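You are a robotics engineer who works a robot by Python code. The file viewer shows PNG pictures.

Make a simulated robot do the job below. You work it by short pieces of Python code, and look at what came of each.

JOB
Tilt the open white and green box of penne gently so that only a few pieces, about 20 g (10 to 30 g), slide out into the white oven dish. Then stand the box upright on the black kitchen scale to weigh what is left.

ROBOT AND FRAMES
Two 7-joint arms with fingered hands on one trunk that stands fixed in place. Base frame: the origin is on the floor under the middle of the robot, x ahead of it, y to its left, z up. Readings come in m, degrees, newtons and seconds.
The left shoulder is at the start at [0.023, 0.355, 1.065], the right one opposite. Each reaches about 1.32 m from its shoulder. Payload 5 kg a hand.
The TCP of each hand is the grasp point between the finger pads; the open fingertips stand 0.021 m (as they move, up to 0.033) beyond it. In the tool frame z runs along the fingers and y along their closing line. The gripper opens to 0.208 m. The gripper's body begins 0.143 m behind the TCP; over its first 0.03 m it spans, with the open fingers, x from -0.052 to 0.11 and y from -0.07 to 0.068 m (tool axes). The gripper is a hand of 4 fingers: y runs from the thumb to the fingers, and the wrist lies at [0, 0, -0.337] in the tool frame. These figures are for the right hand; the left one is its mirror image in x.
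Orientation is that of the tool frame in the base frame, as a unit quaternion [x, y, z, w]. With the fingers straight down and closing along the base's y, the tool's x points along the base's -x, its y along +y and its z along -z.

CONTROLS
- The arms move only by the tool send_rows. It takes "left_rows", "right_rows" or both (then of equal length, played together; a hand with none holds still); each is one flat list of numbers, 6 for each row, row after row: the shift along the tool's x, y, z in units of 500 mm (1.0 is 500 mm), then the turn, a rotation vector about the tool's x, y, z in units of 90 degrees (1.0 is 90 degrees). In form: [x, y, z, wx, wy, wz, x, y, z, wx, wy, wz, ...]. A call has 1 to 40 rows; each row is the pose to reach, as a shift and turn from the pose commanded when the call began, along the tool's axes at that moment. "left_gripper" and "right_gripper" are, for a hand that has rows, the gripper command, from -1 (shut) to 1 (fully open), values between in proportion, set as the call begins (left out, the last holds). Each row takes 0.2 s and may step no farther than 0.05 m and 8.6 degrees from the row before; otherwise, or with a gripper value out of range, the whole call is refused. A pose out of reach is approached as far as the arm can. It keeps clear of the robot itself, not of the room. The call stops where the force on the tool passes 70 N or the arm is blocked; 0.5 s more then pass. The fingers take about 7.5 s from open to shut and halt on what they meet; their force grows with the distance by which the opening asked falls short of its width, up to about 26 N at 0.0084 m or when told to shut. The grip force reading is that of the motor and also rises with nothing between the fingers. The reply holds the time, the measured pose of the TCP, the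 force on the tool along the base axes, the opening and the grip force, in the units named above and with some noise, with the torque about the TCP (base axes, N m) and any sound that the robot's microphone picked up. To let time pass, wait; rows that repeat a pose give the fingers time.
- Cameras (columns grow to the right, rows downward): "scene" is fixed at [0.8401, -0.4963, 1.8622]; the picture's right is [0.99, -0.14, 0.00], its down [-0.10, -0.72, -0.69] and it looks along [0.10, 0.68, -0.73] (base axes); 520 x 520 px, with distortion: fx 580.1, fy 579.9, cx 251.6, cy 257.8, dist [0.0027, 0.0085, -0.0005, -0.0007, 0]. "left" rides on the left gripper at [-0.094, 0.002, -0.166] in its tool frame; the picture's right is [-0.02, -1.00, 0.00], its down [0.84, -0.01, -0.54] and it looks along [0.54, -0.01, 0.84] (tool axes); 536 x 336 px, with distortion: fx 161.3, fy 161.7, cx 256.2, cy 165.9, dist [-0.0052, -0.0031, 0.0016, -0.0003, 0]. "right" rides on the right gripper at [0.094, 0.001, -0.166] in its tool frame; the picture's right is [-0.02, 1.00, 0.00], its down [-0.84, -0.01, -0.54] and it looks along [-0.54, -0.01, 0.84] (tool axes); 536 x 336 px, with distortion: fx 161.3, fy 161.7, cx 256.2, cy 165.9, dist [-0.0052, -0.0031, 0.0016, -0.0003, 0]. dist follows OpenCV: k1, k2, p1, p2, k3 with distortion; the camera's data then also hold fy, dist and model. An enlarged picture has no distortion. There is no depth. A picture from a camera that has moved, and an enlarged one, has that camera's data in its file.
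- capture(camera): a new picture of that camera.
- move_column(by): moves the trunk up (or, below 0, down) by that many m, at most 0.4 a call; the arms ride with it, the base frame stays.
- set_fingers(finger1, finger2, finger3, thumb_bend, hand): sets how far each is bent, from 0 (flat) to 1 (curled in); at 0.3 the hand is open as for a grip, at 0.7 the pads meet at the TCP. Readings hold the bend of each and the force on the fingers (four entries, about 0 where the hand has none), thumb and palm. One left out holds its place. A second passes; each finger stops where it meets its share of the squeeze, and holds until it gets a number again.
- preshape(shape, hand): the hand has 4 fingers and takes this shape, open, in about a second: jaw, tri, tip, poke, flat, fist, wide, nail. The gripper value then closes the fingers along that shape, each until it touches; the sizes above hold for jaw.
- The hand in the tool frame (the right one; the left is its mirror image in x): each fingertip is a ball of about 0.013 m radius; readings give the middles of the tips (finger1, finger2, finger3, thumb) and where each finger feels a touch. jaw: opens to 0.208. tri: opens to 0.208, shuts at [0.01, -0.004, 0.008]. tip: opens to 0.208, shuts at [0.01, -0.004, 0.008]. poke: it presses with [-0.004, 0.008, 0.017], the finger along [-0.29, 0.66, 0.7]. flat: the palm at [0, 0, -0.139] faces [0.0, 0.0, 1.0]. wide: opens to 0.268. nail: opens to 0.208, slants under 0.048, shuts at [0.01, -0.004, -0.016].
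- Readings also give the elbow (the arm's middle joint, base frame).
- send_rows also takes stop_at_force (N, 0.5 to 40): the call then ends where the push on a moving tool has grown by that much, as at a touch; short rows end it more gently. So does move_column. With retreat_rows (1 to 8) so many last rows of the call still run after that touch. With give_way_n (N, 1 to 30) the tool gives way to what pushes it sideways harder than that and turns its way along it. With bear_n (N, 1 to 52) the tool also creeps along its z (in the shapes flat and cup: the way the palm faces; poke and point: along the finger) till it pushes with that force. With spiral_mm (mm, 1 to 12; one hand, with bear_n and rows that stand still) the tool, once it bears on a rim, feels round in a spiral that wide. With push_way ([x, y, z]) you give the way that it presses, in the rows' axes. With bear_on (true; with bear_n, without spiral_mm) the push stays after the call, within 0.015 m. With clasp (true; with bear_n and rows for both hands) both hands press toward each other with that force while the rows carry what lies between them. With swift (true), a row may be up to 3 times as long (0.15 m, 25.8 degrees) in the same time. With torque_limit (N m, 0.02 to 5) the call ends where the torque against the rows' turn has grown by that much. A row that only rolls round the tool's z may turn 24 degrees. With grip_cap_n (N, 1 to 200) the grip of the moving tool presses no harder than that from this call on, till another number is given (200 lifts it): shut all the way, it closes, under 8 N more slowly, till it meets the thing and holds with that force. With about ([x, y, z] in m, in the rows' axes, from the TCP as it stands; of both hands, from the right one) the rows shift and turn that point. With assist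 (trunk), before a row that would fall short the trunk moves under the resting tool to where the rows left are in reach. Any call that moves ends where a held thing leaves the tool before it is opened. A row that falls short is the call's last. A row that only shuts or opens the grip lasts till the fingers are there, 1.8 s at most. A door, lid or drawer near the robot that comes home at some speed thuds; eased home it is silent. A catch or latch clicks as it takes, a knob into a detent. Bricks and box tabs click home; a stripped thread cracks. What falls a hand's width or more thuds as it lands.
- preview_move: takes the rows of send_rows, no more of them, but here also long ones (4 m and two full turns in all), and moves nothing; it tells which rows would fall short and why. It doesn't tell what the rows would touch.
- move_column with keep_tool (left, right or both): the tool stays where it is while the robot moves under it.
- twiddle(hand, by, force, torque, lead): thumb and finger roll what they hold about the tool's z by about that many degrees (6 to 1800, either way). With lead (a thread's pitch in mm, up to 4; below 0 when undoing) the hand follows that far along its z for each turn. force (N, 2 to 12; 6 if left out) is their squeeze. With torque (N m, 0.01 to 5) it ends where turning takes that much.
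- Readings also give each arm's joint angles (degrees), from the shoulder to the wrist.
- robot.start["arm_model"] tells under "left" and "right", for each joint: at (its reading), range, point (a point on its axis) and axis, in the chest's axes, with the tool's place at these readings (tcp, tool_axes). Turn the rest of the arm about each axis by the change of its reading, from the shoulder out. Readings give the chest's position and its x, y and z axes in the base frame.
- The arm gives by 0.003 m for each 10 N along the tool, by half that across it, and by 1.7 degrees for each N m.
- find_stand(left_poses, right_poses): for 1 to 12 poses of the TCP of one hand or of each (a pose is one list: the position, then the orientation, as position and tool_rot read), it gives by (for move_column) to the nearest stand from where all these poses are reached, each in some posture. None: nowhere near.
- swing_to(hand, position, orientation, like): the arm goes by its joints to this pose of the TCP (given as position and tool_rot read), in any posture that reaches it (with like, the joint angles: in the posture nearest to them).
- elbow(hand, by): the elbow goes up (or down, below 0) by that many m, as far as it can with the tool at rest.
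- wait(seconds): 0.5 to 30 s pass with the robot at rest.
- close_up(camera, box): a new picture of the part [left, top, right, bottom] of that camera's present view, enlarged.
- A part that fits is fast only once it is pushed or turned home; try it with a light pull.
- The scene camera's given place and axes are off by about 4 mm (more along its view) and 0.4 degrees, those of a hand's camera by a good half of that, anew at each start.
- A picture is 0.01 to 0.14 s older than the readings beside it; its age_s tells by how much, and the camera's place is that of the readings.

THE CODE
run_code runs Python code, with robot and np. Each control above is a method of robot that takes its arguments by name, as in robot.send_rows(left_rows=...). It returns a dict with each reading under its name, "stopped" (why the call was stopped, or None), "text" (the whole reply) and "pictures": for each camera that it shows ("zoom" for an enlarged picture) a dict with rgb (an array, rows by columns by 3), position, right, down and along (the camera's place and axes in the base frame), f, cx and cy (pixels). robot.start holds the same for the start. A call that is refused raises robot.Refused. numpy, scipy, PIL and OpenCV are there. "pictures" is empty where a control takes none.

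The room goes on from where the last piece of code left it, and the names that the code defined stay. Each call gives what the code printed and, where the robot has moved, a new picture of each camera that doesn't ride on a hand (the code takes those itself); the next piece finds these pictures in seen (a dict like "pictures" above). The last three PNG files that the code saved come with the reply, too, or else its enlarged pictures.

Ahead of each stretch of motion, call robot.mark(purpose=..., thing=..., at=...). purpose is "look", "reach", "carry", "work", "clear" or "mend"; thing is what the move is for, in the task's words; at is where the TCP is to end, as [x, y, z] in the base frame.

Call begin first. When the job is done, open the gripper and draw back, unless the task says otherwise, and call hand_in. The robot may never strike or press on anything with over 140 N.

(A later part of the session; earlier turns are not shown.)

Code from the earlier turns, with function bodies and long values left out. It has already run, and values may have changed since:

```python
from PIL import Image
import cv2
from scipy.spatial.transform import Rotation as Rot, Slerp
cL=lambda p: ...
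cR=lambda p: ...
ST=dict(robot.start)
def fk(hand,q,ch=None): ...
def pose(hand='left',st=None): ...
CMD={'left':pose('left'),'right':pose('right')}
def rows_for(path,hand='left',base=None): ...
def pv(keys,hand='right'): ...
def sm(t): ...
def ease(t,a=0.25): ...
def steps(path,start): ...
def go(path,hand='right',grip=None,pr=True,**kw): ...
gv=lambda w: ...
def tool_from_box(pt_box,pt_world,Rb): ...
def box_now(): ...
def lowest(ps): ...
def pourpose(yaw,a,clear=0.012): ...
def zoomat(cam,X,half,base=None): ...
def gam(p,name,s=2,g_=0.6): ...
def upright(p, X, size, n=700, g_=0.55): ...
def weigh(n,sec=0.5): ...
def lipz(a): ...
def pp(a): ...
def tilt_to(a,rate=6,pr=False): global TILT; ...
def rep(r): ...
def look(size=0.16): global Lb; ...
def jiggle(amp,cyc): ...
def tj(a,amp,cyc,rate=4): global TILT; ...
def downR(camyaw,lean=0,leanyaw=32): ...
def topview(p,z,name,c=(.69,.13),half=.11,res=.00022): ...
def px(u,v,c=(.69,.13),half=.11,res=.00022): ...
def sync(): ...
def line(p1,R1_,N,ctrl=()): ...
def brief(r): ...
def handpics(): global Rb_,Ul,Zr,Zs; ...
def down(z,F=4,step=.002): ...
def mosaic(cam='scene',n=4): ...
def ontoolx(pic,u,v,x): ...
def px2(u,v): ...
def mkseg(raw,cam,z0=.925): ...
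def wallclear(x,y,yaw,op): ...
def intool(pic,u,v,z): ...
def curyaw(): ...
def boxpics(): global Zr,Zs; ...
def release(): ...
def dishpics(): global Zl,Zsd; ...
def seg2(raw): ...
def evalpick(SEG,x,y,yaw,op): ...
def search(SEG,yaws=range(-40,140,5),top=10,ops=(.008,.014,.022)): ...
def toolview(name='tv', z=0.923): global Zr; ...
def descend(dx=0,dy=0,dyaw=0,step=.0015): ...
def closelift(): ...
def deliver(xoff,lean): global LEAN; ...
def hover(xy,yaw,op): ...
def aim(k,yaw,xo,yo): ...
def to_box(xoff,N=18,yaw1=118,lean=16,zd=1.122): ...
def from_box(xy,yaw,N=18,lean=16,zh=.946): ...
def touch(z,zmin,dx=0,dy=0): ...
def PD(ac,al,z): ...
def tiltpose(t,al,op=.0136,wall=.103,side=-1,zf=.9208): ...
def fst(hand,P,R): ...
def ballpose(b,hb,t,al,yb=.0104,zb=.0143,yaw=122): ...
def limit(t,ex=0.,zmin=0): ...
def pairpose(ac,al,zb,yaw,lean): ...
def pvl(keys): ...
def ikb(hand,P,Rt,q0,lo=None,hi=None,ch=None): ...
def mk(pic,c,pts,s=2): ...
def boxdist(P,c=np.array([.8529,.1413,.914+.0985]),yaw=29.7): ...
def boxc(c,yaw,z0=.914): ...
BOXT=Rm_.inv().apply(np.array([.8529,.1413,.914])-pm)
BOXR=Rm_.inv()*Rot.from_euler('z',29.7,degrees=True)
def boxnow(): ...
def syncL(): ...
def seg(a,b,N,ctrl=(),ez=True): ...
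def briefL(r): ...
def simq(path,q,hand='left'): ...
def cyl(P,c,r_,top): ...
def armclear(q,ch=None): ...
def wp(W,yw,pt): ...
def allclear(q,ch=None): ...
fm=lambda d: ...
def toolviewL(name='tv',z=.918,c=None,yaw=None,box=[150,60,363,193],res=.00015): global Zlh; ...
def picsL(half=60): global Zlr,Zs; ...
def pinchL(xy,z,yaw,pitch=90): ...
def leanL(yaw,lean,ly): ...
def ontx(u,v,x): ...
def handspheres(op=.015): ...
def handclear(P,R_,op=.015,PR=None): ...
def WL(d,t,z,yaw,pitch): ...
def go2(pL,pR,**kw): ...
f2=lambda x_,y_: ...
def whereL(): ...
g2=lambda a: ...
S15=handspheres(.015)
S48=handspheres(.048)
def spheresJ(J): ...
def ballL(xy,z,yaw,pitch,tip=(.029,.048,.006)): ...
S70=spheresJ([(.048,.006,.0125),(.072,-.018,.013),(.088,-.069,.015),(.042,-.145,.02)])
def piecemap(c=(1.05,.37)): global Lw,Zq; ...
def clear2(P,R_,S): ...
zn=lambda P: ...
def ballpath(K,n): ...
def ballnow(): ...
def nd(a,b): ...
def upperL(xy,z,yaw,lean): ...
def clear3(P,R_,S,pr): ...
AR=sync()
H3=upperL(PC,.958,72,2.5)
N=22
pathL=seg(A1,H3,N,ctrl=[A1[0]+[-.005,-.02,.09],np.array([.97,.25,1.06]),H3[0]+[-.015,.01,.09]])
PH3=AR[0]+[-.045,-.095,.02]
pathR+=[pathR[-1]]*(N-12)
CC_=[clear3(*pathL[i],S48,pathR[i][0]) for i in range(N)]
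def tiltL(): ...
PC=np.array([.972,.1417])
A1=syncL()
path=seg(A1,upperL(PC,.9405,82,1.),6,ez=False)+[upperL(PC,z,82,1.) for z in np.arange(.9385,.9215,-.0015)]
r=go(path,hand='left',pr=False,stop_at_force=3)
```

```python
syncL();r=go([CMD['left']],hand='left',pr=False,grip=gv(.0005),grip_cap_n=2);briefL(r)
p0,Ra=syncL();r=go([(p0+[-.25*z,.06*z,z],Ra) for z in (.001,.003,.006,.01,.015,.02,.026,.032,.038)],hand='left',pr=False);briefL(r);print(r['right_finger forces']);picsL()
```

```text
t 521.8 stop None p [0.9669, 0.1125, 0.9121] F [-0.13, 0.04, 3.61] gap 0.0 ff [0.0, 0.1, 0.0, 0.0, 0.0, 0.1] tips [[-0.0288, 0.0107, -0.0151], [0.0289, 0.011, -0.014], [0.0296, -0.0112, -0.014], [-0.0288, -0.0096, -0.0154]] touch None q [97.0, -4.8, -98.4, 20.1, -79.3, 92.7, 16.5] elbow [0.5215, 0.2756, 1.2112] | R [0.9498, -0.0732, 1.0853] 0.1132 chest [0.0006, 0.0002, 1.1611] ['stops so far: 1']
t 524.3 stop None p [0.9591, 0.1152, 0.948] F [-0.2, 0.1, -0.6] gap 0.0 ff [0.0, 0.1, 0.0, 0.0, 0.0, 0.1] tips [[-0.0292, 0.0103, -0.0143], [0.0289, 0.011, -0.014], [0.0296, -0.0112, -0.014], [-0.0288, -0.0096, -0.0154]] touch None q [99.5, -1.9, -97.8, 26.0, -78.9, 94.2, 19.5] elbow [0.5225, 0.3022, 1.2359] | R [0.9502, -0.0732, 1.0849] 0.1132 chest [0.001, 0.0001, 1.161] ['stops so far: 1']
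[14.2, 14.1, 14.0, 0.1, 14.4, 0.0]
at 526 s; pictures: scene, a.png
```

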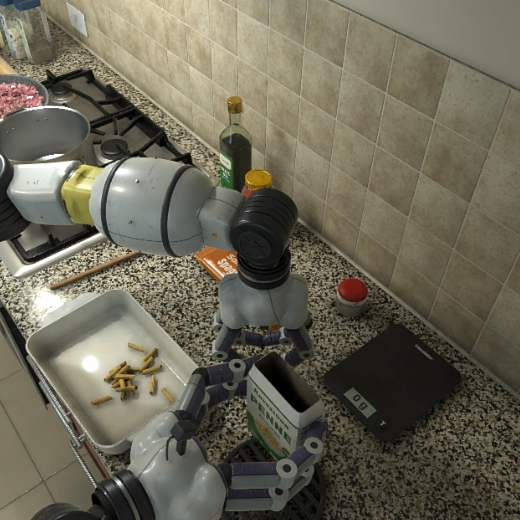

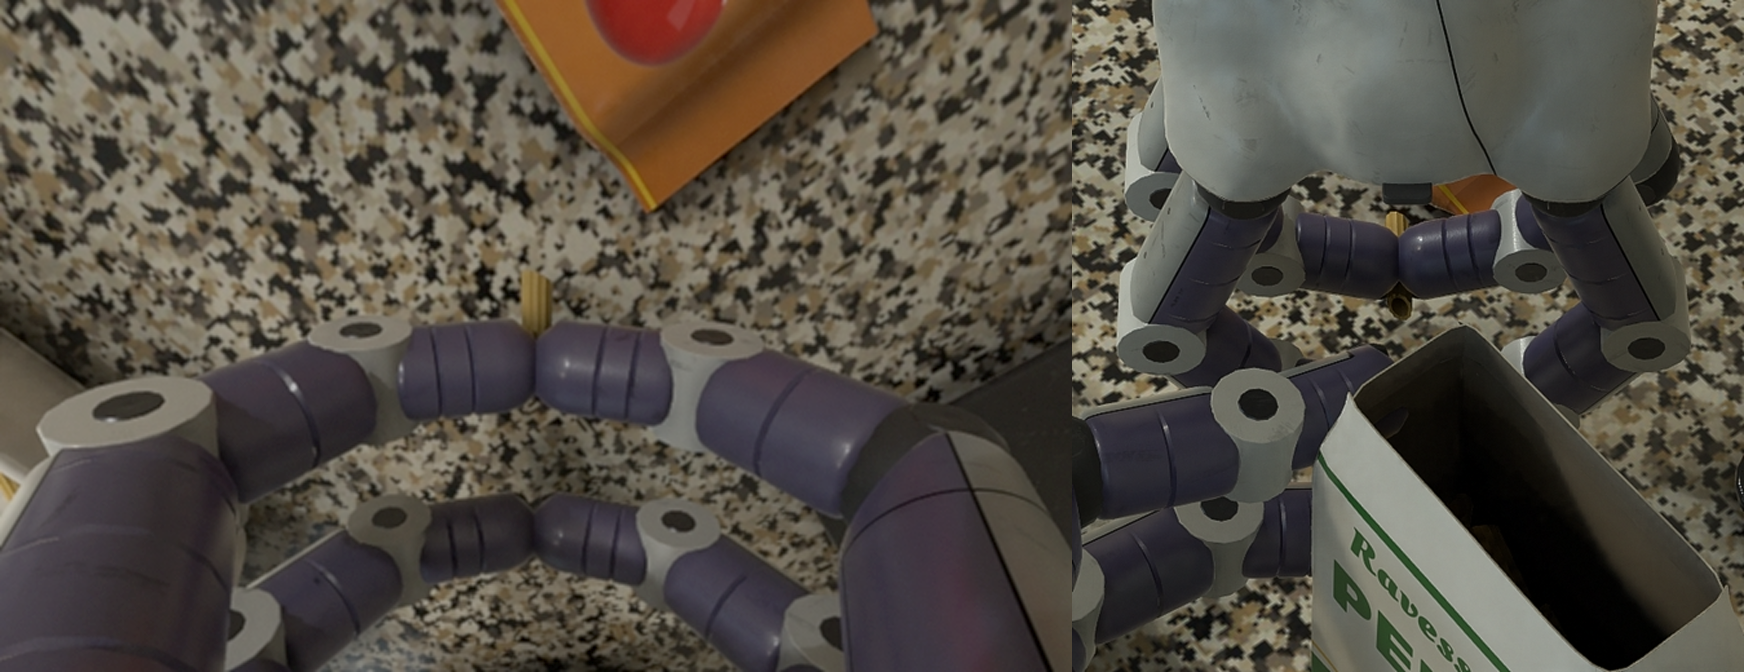

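```python
A1=syncL();AR=sync();b,bR=boxnow();PH4=AR[0]+(np.array([.912,.068,.936])-b);top=np.array([.912,.068,.936])+bR.apply([0,0,.197])
RD=leanL(119,15,-38);DROP=(top+[0,0,.019]+.004*np.array([-.5,.866,0])-RD.apply([-.029,0,-.003]),RD);N=24
pathL=seg(A1,DROP,20,ctrl=[A1[0]+[-.03,.02,.17],np.array([.92,.12,1.2]),DROP[0]+[-.005,.015,.02]]);pathL+=[pathL[-1]]*(N-20)
pathR=[AR]*9+seg(AR,(PH4,AR[1]),15,ctrl=[AR[0]+[-.015,.08,-.008]])
S0_=handspheres(0);CC_=[clear3(*pathL[i],S0_,pathR[i][0]) for i in range(N)];print([(round(float(c['box']),3),round(float(c['rh']),3)) for c in CC_])
print([np.round(pp_[0]+AR[1].apply(BOXT),3).tolist() for pp_ in pathR[9::2]])
t=robot.preview_move(left_rows=rows_for(pathL,'left'),right_rows=rows_for(pathR,'right'))['text'].split('\n')[0];print(t,steps(pathL,A1))
for q,e in simq(pathL,np.array(ST['left_joint angles']))[3::4]: print(np.round(q),round(e,4),np.round(fk('left',q)[2][5],2))
Zt=zoomat('scene',np.array([.935,-.13,.92]),65);Zt2=zoomat('right',np.array([.935,-.1,.92]),70)
Image.fromarray(np.hstack([Zt['rgb'],cv2.resize(Zt2['rgb'],(830,520))])).save('a.png')
```

```text
[(0.07, 0.053), (0.072, 0.056), (0.074, 0.064), (0.079, 0.074), (0.088, 0.075), (0.088, 0.07), (0.086, 0.066), (0.083, 0.067), (0.079, 0.068), (0.073, 0.066), (0.063, 0.061), (0.05, 0.055), (0.037, 0.049), (0.026, 0.048), (0.023, 0.043), (0.022, 0.034), (0.012, 0.032), (0.008, 0.036), (0.009, 0.043), (0.011, 0.045), (0.014, 0.048), (0.016, 0.046), (0.018, 0.045), (0.018, 0.044)]
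[[0.954, -0.067, 0.963], [0.951, -0.052, 0.961], [0.946, -0.026, 0.958], [0.939, -0.001, 0.954], [0.931, 0.023, 0.949], [0.922, 0.046, 0.943], [0.915, 0.062, 0.938], [0.912, 0.068, 0.936]]
every row is in reach (np.float64(0.0324407590602715), np.float64(2.6366796623455686))
[104.   2. -96.  32. -77.  96.  26.] 0.0 [0.94 0.13 1.35]
[110.   4. -94.  35. -75.  99.  38.] 0.0 [0.9  0.14 1.46]
[113.   4. -93.  38. -74.  97.  51.] 0.0 [0.88 0.13 1.5 ]
[113.   5. -93.  44. -74.  92.  65.] 0.0 [0.86 0.11 1.49]
[112.   6. -93.  47. -75.  90.  71.] 0.0 [0.86 0.1  1.48]
[112.   6. -93.  47. -75.  90.  71.] 0.0 [0.86 0.1  1.48]
at 531 s; pictures: scene, a.png
```

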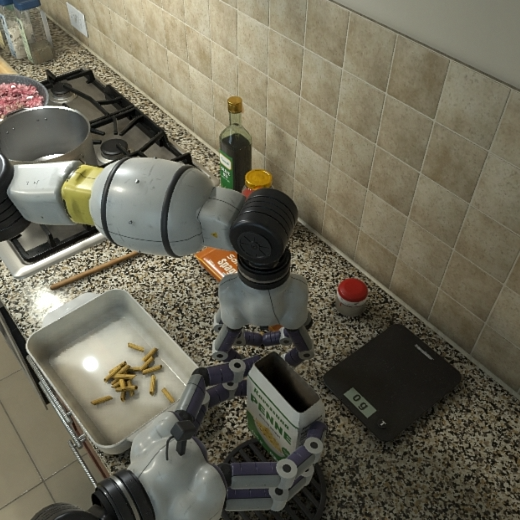

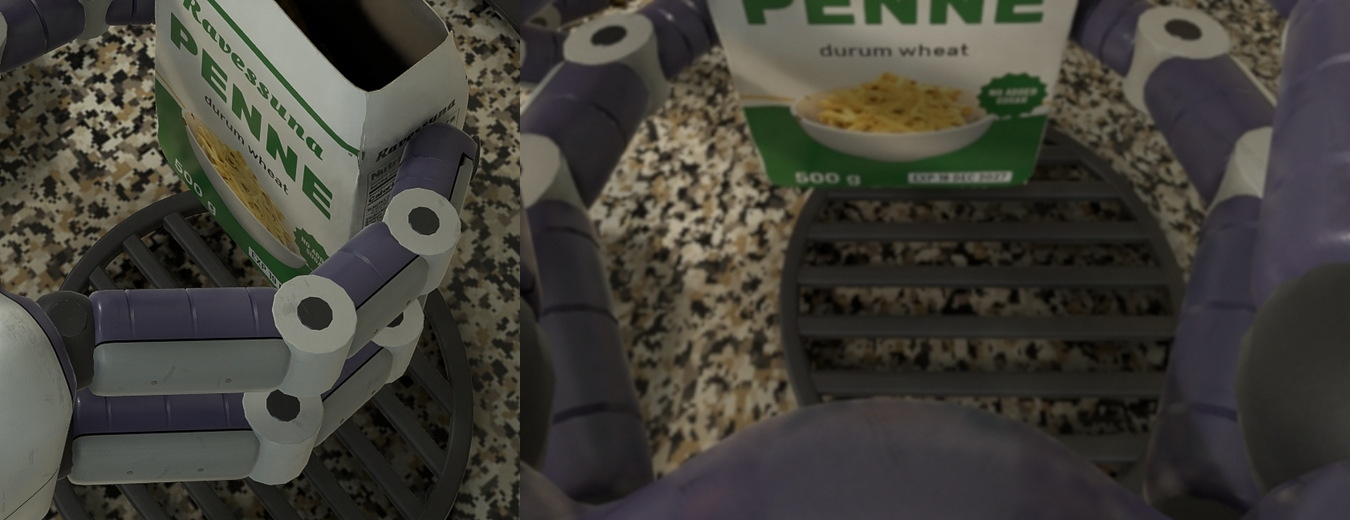

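```python
import inspect
print(pose('left'), pose('right'))
print(DROP[0], DROP[1].as_quat() if hasattr(DROP[1],'as_quat') else DROP[1])
print(PH4)
for a,b in zip(pathL,pathR):
    print(np.round(a[0],3), np.round(b[0],3))
```

```text
(array([0.9591, 0.1152, 0.948 ]), Rotation.from_matrix(array([[-0.1411, -0.9899,  0.0139],
                            [-0.99  ,  0.1411, -0.0038],
                            [ 0.0018, -0.0143, -0.9999]]))) (array([ 0.9502, -0.0732,  1.0849]), Rotation.from_matrix(array([[ 0.1506,  0.5003,  0.8527],
                            [ 0.0856, -0.8659,  0.4929],
                            [ 0.9849, -0.0012, -0.1732]])))
[0.924  0.0462 1.156 ] [ 0.8543 -0.5032  0.1294  0.017 ]
[0.9074 0.0634 1.0578]
[0.958 0.116 0.953] [ 0.95  -0.073  1.085]
[0.956 0.117 0.966] [ 0.95  -0.073  1.085]
[0.952 0.119 0.987] [ 0.95  -0.073  1.085]
[0.948 0.121 1.014] [ 0.95  -0.073  1.085]
[0.942 0.123 1.046] [ 0.95  -0.073  1.085]
[0.937 0.122 1.077] [ 0.95  -0.073  1.085]
[0.933 0.12  1.104] [ 0.95  -0.073  1.085]
[0.93  0.116 1.125] [ 0.95  -0.073  1.085]
[0.927 0.111 1.142] [ 0.95  -0.073  1.085]
[0.925 0.104 1.155] [ 0.95  -0.071  1.085]
[0.923 0.096 1.164] [ 0.949 -0.066  1.084]
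[0.922 0.088 1.169] [ 0.947 -0.056  1.083]
[0.922 0.079 1.171] [ 0.944 -0.044  1.081]
[0.921 0.07  1.171] [ 0.941 -0.031  1.08 ]
[0.922 0.062 1.168] [ 0.937 -0.018  1.078]
[0.922 0.055 1.164] [ 0.934 -0.005  1.075]
[0.923 0.051 1.161] [0.93  0.007 1.073]
[0.923 0.048 1.158] [0.926 0.019 1.07 ]
[0.924 0.047 1.157] [0.922 0.03  1.068]
[0.924 0.046 1.156] [0.917 0.041 1.065]
[0.924 0.046 1.156] [0.913 0.051 1.062]
[0.924 0.046 1.156] [0.91  0.058 1.06 ]
[0.924 0.046 1.156] [0.908 0.062 1.058]
[0.924 0.046 1.156] [0.907 0.063 1.058]
at 531 s; pictures: none, as the robot has not moved
```

```python
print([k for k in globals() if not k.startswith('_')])
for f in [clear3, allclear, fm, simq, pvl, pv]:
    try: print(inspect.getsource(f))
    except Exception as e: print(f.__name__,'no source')
print(BOXT,BOXR.as_matrix())
print(boxnow())
print(ST['left_fingertips'])
```

```text
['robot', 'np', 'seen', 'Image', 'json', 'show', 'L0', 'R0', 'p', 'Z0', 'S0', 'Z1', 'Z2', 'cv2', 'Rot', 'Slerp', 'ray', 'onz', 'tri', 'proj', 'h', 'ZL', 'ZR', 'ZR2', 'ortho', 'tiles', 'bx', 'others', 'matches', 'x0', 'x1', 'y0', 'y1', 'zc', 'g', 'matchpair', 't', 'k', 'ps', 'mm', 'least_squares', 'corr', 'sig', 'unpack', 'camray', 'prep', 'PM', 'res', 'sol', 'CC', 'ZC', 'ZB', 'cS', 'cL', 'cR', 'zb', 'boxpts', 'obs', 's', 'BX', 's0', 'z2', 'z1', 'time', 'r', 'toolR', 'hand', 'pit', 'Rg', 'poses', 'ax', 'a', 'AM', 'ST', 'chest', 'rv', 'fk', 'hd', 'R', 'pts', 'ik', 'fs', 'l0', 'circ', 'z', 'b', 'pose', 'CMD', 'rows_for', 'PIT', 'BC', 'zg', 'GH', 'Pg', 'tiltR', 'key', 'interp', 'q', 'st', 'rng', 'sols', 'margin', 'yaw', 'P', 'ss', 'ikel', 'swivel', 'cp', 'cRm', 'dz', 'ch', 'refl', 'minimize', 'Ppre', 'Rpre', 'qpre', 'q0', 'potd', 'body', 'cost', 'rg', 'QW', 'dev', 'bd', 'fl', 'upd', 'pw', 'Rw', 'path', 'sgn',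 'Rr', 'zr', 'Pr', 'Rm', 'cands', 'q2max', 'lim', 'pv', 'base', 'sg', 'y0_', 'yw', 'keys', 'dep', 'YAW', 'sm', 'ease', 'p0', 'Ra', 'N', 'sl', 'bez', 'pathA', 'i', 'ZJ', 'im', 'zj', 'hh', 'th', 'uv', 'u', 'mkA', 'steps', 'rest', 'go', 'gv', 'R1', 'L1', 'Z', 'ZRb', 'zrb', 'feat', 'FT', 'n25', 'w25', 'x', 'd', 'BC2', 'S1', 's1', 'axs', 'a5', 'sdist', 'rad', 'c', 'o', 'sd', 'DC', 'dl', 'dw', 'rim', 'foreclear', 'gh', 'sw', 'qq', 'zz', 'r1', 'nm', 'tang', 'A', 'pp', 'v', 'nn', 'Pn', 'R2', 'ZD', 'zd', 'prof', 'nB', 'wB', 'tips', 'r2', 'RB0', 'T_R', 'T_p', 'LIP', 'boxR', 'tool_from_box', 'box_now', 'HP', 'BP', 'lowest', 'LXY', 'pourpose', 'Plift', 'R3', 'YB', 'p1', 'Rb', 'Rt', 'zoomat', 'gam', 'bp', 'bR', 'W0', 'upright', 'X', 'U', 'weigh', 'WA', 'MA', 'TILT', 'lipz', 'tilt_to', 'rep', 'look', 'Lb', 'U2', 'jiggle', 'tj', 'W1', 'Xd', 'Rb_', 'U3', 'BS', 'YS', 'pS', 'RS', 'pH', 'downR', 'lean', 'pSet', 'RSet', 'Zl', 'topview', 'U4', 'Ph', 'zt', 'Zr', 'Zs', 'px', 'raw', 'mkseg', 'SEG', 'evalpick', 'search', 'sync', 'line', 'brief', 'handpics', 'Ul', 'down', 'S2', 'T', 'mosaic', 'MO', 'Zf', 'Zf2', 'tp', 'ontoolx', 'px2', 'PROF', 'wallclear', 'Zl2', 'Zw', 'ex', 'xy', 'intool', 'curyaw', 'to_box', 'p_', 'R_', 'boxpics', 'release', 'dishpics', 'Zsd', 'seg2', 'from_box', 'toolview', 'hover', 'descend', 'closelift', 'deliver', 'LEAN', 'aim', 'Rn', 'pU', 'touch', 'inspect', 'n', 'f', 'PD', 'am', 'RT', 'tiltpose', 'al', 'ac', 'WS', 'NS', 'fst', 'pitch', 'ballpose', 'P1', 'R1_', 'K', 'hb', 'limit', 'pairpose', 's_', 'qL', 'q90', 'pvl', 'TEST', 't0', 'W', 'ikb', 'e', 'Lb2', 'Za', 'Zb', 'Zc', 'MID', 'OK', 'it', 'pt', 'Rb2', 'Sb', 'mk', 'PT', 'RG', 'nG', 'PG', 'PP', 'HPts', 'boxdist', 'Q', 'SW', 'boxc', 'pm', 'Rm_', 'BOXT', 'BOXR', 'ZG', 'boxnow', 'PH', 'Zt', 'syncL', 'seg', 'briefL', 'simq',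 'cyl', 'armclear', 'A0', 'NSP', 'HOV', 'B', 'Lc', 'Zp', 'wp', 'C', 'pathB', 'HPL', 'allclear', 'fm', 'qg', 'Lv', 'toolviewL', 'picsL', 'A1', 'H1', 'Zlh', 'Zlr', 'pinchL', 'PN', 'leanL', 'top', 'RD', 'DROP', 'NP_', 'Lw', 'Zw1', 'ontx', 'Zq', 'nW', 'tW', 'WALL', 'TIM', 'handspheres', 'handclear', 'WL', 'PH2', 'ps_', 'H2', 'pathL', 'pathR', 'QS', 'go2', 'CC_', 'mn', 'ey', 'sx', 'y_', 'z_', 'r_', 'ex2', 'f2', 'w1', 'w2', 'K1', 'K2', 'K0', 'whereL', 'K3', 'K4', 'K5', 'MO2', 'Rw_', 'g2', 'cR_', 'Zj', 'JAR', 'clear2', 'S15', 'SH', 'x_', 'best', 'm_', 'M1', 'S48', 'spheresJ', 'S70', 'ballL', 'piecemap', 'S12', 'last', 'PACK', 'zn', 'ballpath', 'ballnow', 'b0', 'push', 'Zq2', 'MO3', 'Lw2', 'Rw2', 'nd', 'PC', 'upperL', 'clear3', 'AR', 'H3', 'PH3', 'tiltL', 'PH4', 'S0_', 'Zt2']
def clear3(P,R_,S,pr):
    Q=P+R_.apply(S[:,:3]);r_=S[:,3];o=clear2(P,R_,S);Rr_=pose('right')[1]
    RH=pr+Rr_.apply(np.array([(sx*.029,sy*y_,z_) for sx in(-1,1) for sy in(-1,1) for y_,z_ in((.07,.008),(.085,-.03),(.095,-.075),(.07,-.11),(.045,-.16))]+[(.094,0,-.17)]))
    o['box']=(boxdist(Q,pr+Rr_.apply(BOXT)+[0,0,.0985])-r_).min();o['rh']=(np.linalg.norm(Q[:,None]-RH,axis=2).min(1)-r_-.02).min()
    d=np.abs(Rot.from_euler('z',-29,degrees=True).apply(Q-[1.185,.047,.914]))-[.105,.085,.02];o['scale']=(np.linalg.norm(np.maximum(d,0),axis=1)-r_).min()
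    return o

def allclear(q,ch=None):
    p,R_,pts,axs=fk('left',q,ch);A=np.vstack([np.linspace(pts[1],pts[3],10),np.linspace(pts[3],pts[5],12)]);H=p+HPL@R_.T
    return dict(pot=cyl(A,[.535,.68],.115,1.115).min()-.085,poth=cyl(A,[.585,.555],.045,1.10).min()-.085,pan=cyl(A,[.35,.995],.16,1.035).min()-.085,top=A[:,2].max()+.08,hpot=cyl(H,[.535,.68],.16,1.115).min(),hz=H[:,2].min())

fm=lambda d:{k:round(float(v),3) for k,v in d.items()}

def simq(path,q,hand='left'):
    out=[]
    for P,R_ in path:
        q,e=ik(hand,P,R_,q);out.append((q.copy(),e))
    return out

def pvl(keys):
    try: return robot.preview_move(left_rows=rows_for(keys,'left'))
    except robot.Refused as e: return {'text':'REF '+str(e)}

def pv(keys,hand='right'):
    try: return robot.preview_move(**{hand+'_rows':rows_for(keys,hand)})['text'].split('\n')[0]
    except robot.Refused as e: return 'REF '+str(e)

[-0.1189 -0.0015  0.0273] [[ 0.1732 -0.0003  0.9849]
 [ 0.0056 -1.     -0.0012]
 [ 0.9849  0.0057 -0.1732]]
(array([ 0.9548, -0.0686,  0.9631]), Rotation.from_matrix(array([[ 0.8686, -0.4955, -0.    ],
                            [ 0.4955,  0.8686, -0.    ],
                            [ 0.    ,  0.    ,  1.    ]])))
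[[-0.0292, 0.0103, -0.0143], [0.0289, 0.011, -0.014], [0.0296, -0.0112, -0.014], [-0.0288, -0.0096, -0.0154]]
at 531 s; pictures: none, as the robot has not moved
```

```python
aL=syncL(); aR=sync()
aL=CMD['left'];aR=CMD['right']
N=24
pathL=seg(aL,DROP,N,ctrl=[aL[0]+[-.02,.02,.16],np.array([.915,.125,1.215]),DROP[0]+[-.003,.02,.04]])
# keep the hand's attitude for the first rows
sl=Slerp([0,1],Rot.concatenate([aL[1],DROP[1]]))
pathL=[(p,sl(min(1,ease(max(0,(k+1-3)/(N-3)))))) for k,(p,_) in enumerate(pathL)]
pathR=[aR]*7+seg(aR,(PH4,aR[1]),14,ctrl=[np.array([.935,.02,1.082])])+[(PH4,aR[1])]*3
for (p,R_),(pr_,_) in zip(pathL,pathR):
    o=clear3(p,R_,S0_,pr_);print(np.round(p,3),np.round(pr_,3),fm({k:v for k,v in o.items() if v<.06}))
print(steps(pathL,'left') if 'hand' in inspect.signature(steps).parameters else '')
print(pvl(pathL)['text'][:300]);print(pv(pathR))
qs=simq(pathL,np.array(ST['left_joints'])) if 'left_joints' in ST else None
print([k for k in ST if 'left' in k])
```

```text
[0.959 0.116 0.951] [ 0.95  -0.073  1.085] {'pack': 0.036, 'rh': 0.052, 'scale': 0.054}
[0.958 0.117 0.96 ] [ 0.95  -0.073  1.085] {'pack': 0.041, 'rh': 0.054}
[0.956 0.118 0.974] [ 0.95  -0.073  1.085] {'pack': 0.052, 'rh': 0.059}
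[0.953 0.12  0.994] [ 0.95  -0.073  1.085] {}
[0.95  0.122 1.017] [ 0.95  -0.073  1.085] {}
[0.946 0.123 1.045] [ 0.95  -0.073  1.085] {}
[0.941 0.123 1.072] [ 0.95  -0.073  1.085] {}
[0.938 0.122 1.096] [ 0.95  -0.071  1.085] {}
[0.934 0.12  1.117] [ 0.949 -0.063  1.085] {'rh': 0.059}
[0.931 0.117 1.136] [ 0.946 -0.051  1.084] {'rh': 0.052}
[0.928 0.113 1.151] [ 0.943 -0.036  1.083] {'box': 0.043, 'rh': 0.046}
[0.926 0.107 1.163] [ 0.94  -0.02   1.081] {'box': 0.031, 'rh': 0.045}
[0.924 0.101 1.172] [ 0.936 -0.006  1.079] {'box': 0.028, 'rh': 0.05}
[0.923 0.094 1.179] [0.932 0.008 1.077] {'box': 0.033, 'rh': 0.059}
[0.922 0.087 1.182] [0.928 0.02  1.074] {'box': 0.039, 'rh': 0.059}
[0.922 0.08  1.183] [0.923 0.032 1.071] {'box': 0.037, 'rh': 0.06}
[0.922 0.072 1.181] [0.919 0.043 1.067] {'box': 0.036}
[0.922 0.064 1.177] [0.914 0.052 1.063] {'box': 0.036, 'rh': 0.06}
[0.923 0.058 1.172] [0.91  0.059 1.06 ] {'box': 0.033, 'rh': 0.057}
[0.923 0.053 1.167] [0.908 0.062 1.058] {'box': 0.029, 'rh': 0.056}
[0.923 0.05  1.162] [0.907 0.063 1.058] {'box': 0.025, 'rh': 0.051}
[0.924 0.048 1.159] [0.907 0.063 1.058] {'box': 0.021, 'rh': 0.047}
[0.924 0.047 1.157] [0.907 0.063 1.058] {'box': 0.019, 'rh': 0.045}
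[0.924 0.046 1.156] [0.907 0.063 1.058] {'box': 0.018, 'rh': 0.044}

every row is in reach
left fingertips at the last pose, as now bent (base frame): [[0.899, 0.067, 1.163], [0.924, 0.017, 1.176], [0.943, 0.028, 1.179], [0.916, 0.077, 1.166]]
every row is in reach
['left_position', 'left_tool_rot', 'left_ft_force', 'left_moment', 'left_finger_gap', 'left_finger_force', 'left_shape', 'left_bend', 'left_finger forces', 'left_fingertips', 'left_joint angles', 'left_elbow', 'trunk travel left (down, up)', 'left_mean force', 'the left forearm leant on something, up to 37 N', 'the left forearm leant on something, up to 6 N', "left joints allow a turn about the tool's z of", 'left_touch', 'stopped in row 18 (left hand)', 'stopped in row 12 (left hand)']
at 534 s; pictures: scene
```

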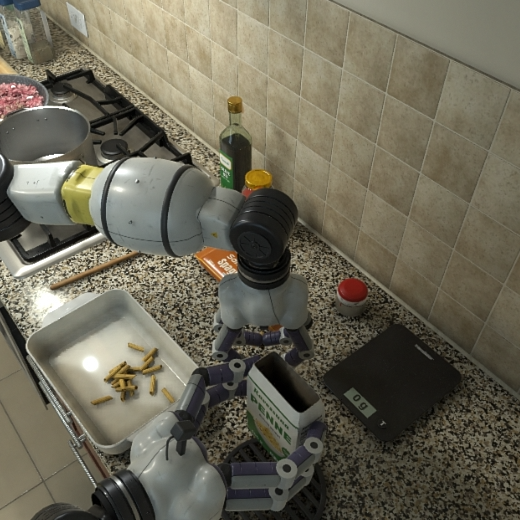

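```python
qs=simq(pathL,np.array(ST['left_joint angles']))
for q,e in qs[::4]+[qs[-1]]: print(np.round(q),fm(allclear(q)))
top=max(allclear(q)['top'] for q,e in qs);print(top)
assert top<1.75
robot.mark(purpose='mend',thing='stray penne piece back into the box',at=[float(v) for v in DROP[0]])
r=go2(pathL,pathR);print(r['stopped']);briefL(r);print(boxnow()[0])
picsL(50);toolviewL(z=1.134,res=.0002)
```

```text
[100.  -1. -98.  27. -79.  94.  20.] {'pot': 0.2, 'poth': 0.169, 'pan': 0.45, 'top': 1.368, 'hpot': 0.427, 'hz': 0.927}
[104.  -1. -97.  27. -78.  97.  21.] {'pot': 0.21, 'poth': 0.186, 'pan': 0.452, 'top': 1.434, 'hpot': 0.417, 'hz': 0.993}
[109.   0. -95.  28. -76. 101.  29.] {'pot': 0.229, 'poth': 0.217, 'pan': 0.457, 'top': 1.534, 'hpot': 0.421, 'hz': 1.089}
[113.   2. -93.  31. -74. 101.  41.] {'pot': 0.239, 'poth': 0.234, 'pan': 0.459, 'top': 1.587, 'hpot': 0.454, 'hz': 1.138}
[113.   3. -92.  37. -74.  97.  55.] {'pot': 0.234, 'poth': 0.231, 'pan': 0.454, 'top': 1.592, 'hpot': 0.47, 'hz': 1.143}
[113.   6. -93.  45. -74.  91.  68.] {'pot': 0.218, 'poth': 0.216, 'pan': 0.444, 'top': 1.569, 'hpot': 0.47, 'hz': 1.121}
[112.   6. -93.  47. -74.  90.  71.] {'pot': 0.213, 'poth': 0.211, 'pan': 0.441, 'top': 1.562, 'hpot': 0.469, 'hz': 1.114}
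1.5946551470346417
None
t 539.7 stop None p [0.9222, 0.0461, 1.1559] F [-0.2, -1.0, 0.2] gap 0.0 ff [0.1, 0.0, 0.1, 0.0, 0.0, 0.1] tips [[-0.0292, 0.0103, -0.0143], [0.0289, 0.011, -0.014], [0.0296, -0.0112, -0.014], [-0.0288, -0.0096, -0.0154]] touch None q [112.0, 5.7, -92.1, 45.3, -75.0, 90.8, 69.9] elbow [0.4948, 0.3708, 1.3495] | R [0.9069, 0.0639, 1.0572] 0.1132 chest [-0.0001, -0.0003, 1.1611] ['stops so far: 1']
[0.9114 0.0683 0.9354]
at 542 s; pictures: scene, a.png, tv.png
```

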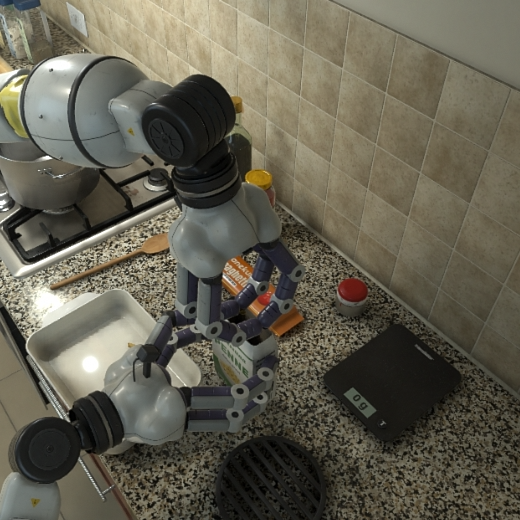

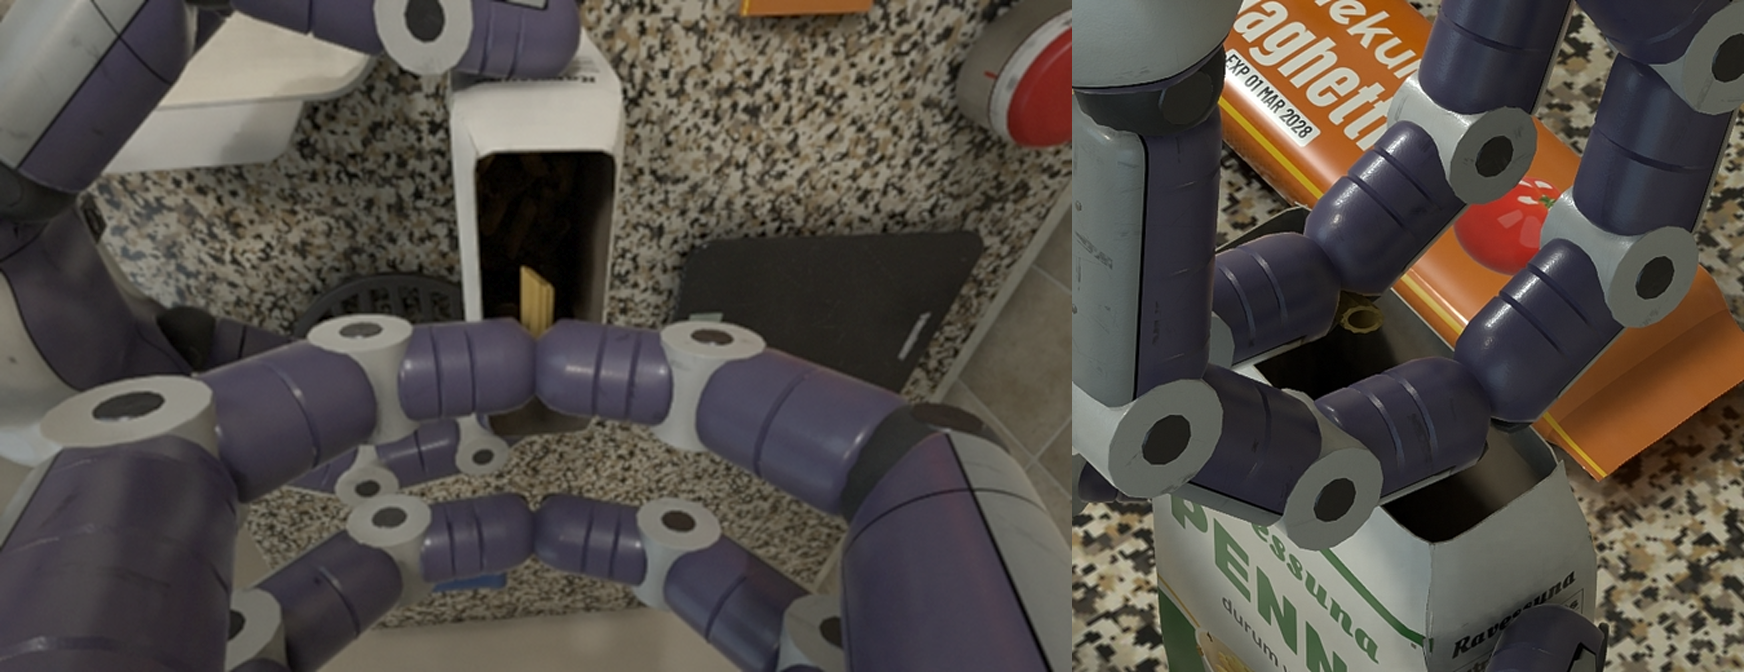

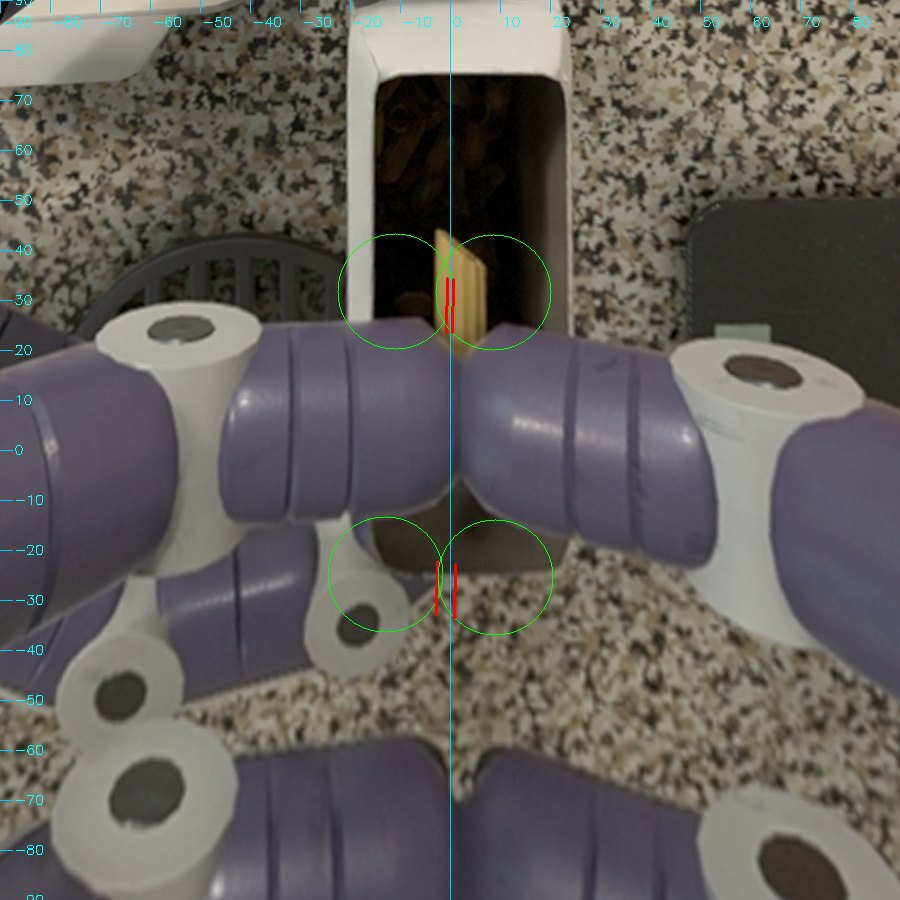

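```python
robot.mark(purpose='mend',thing='stray penne piece back into the box',at=[float(v) for v in DROP[0]])
syncL(); r=go([CMD['left']]*2,hand='left',pr=False,grip=gv(.016),grip_cap_n=200);briefL(r);print(r['text'][-400:])
picsL(50);toolviewL(z=1.134,res=.0002)
```

```text
t 543.5 stop None p [0.9223, 0.0458, 1.1558] F [0.16, -0.17, 0.22] gap 0.0159 ff [0.1, 0.0, 0.1, 0.1, 0.0, 0.0] tips [[-0.0286, 0.0212, -0.0153], [0.0293, 0.021, -0.0161], [0.0288, -0.021, -0.0162], [-0.0282, -0.0209, -0.016]] touch None q [112.0, 5.7, -92.1, 45.3, -75.0, 90.8, 69.9] elbow [0.4948, 0.3708, 1.3495] | R [0.9069, 0.064, 1.057] 0.1132 chest [0.0, -0.0003, 1.1611] ['stops so far: 1']
8], [-0.0294, -0.0605, 0.0084], [0.0284, -0.0605, 0.0082]]
right_joint angles: [64.9, 23.1, -64.6, 105.8, 11.0, -52.6, 145.7]
right_elbow: [0.4624, -0.5254, 0.9705]
left joints allow a turn about the tool's z of: [240.0, -100.0]
trunk travel left (down, up): [-0.538, 0.083]
chest position: [0.0, -0.0003, 1.1611]
chest axes: [[1.0, 0.0, -0.0022], [0.0, 1.0, 0.0], [0.0022, 0.0, 1.0]]
stops so far: 1
at 544 s; pictures: scene, a.png, tv.png
```

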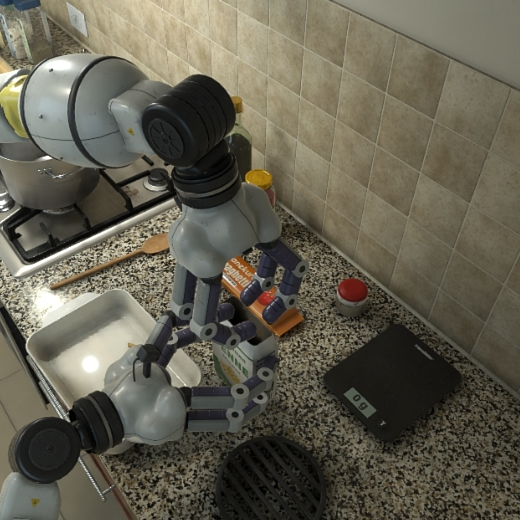

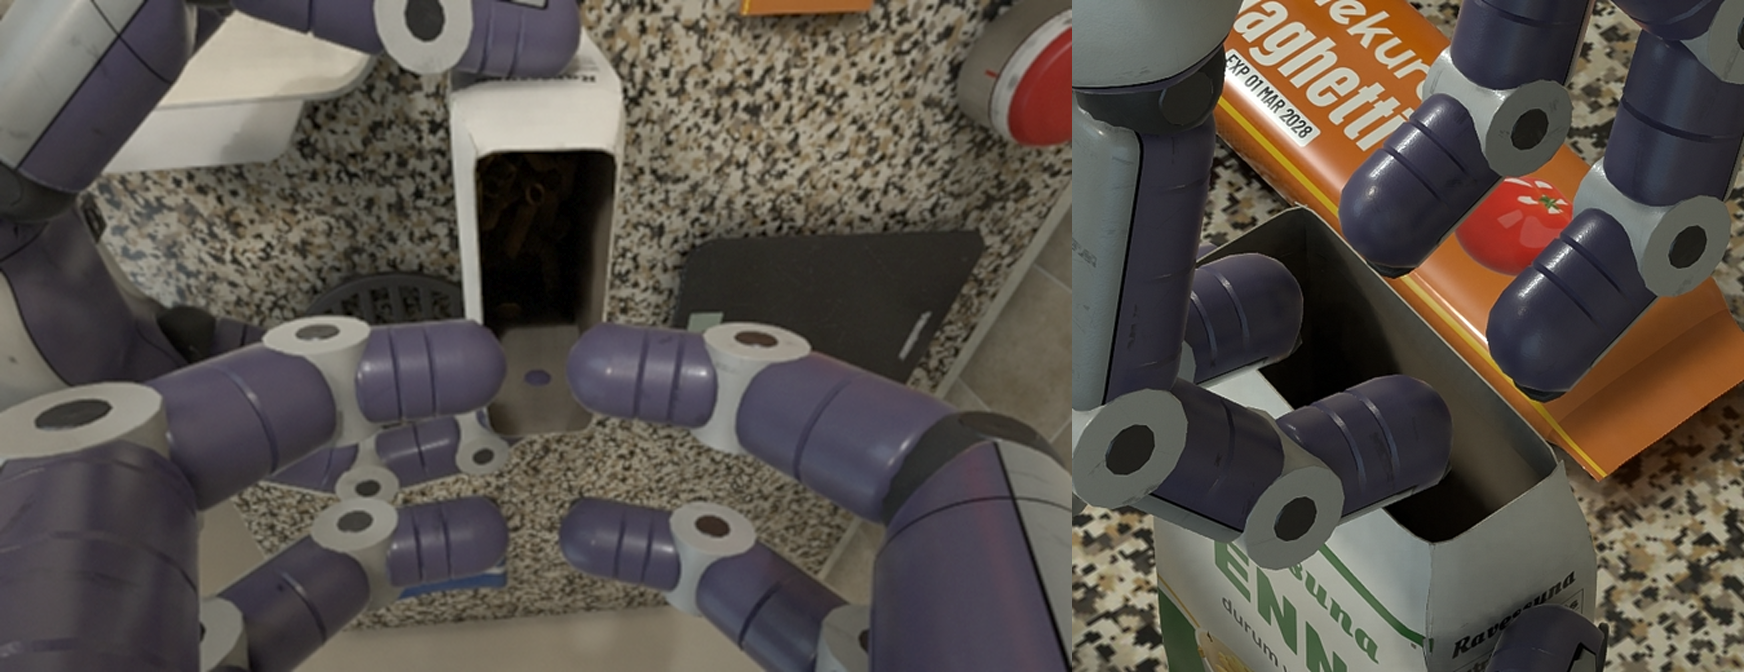

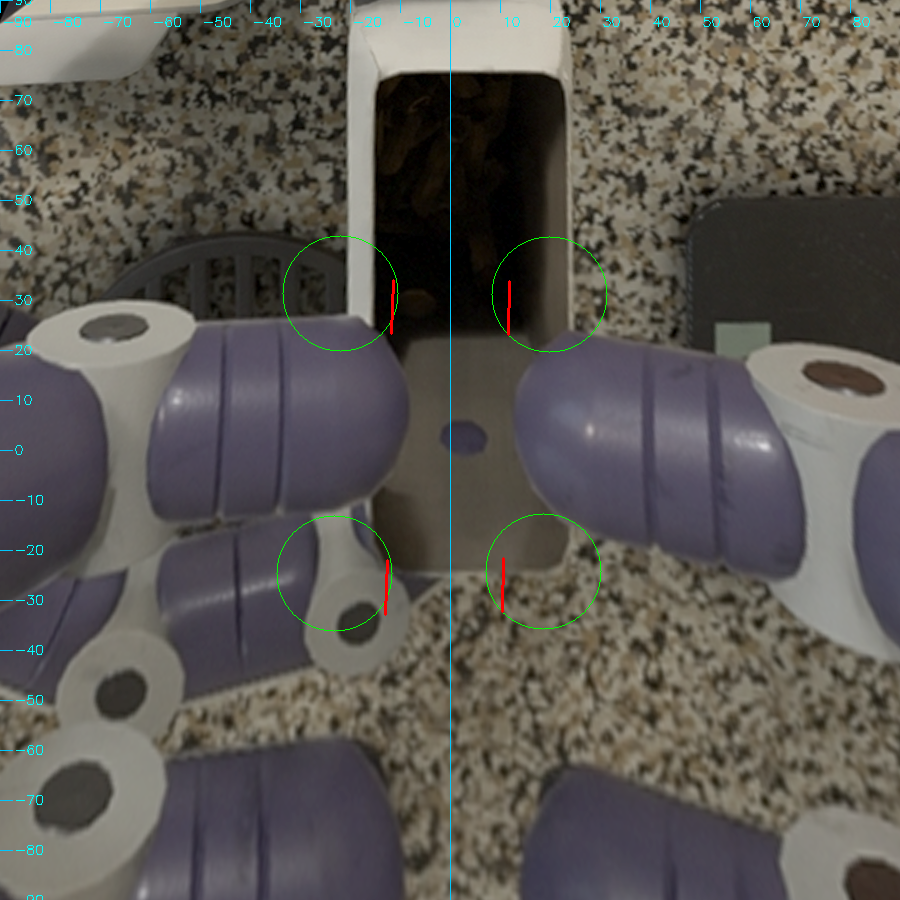

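```python
Zsc=zoomat('scene',np.array([1.185,.047,.932]),85)
Image.fromarray((255*(Zsc['rgb']/255.)**.6).astype(np.uint8)).resize((1040,1040),Image.BICUBIC).save('a.png')
print(Zsc['rgb'].shape)
Rc=cR(robot.capture(camera='right')['pictures']['right']);Lc=cL(robot.capture(camera='left')['pictures']['left'])
Image.fromarray(np.vstack([cv2.resize(Rc['rgb'],None,fx=2,fy=2),cv2.resize(Lc['rgb'],None,fx=2,fy=2)])).save('b.png')
```

```text
(520, 520, 3)
at 544 s; pictures: a.png, b.png
```

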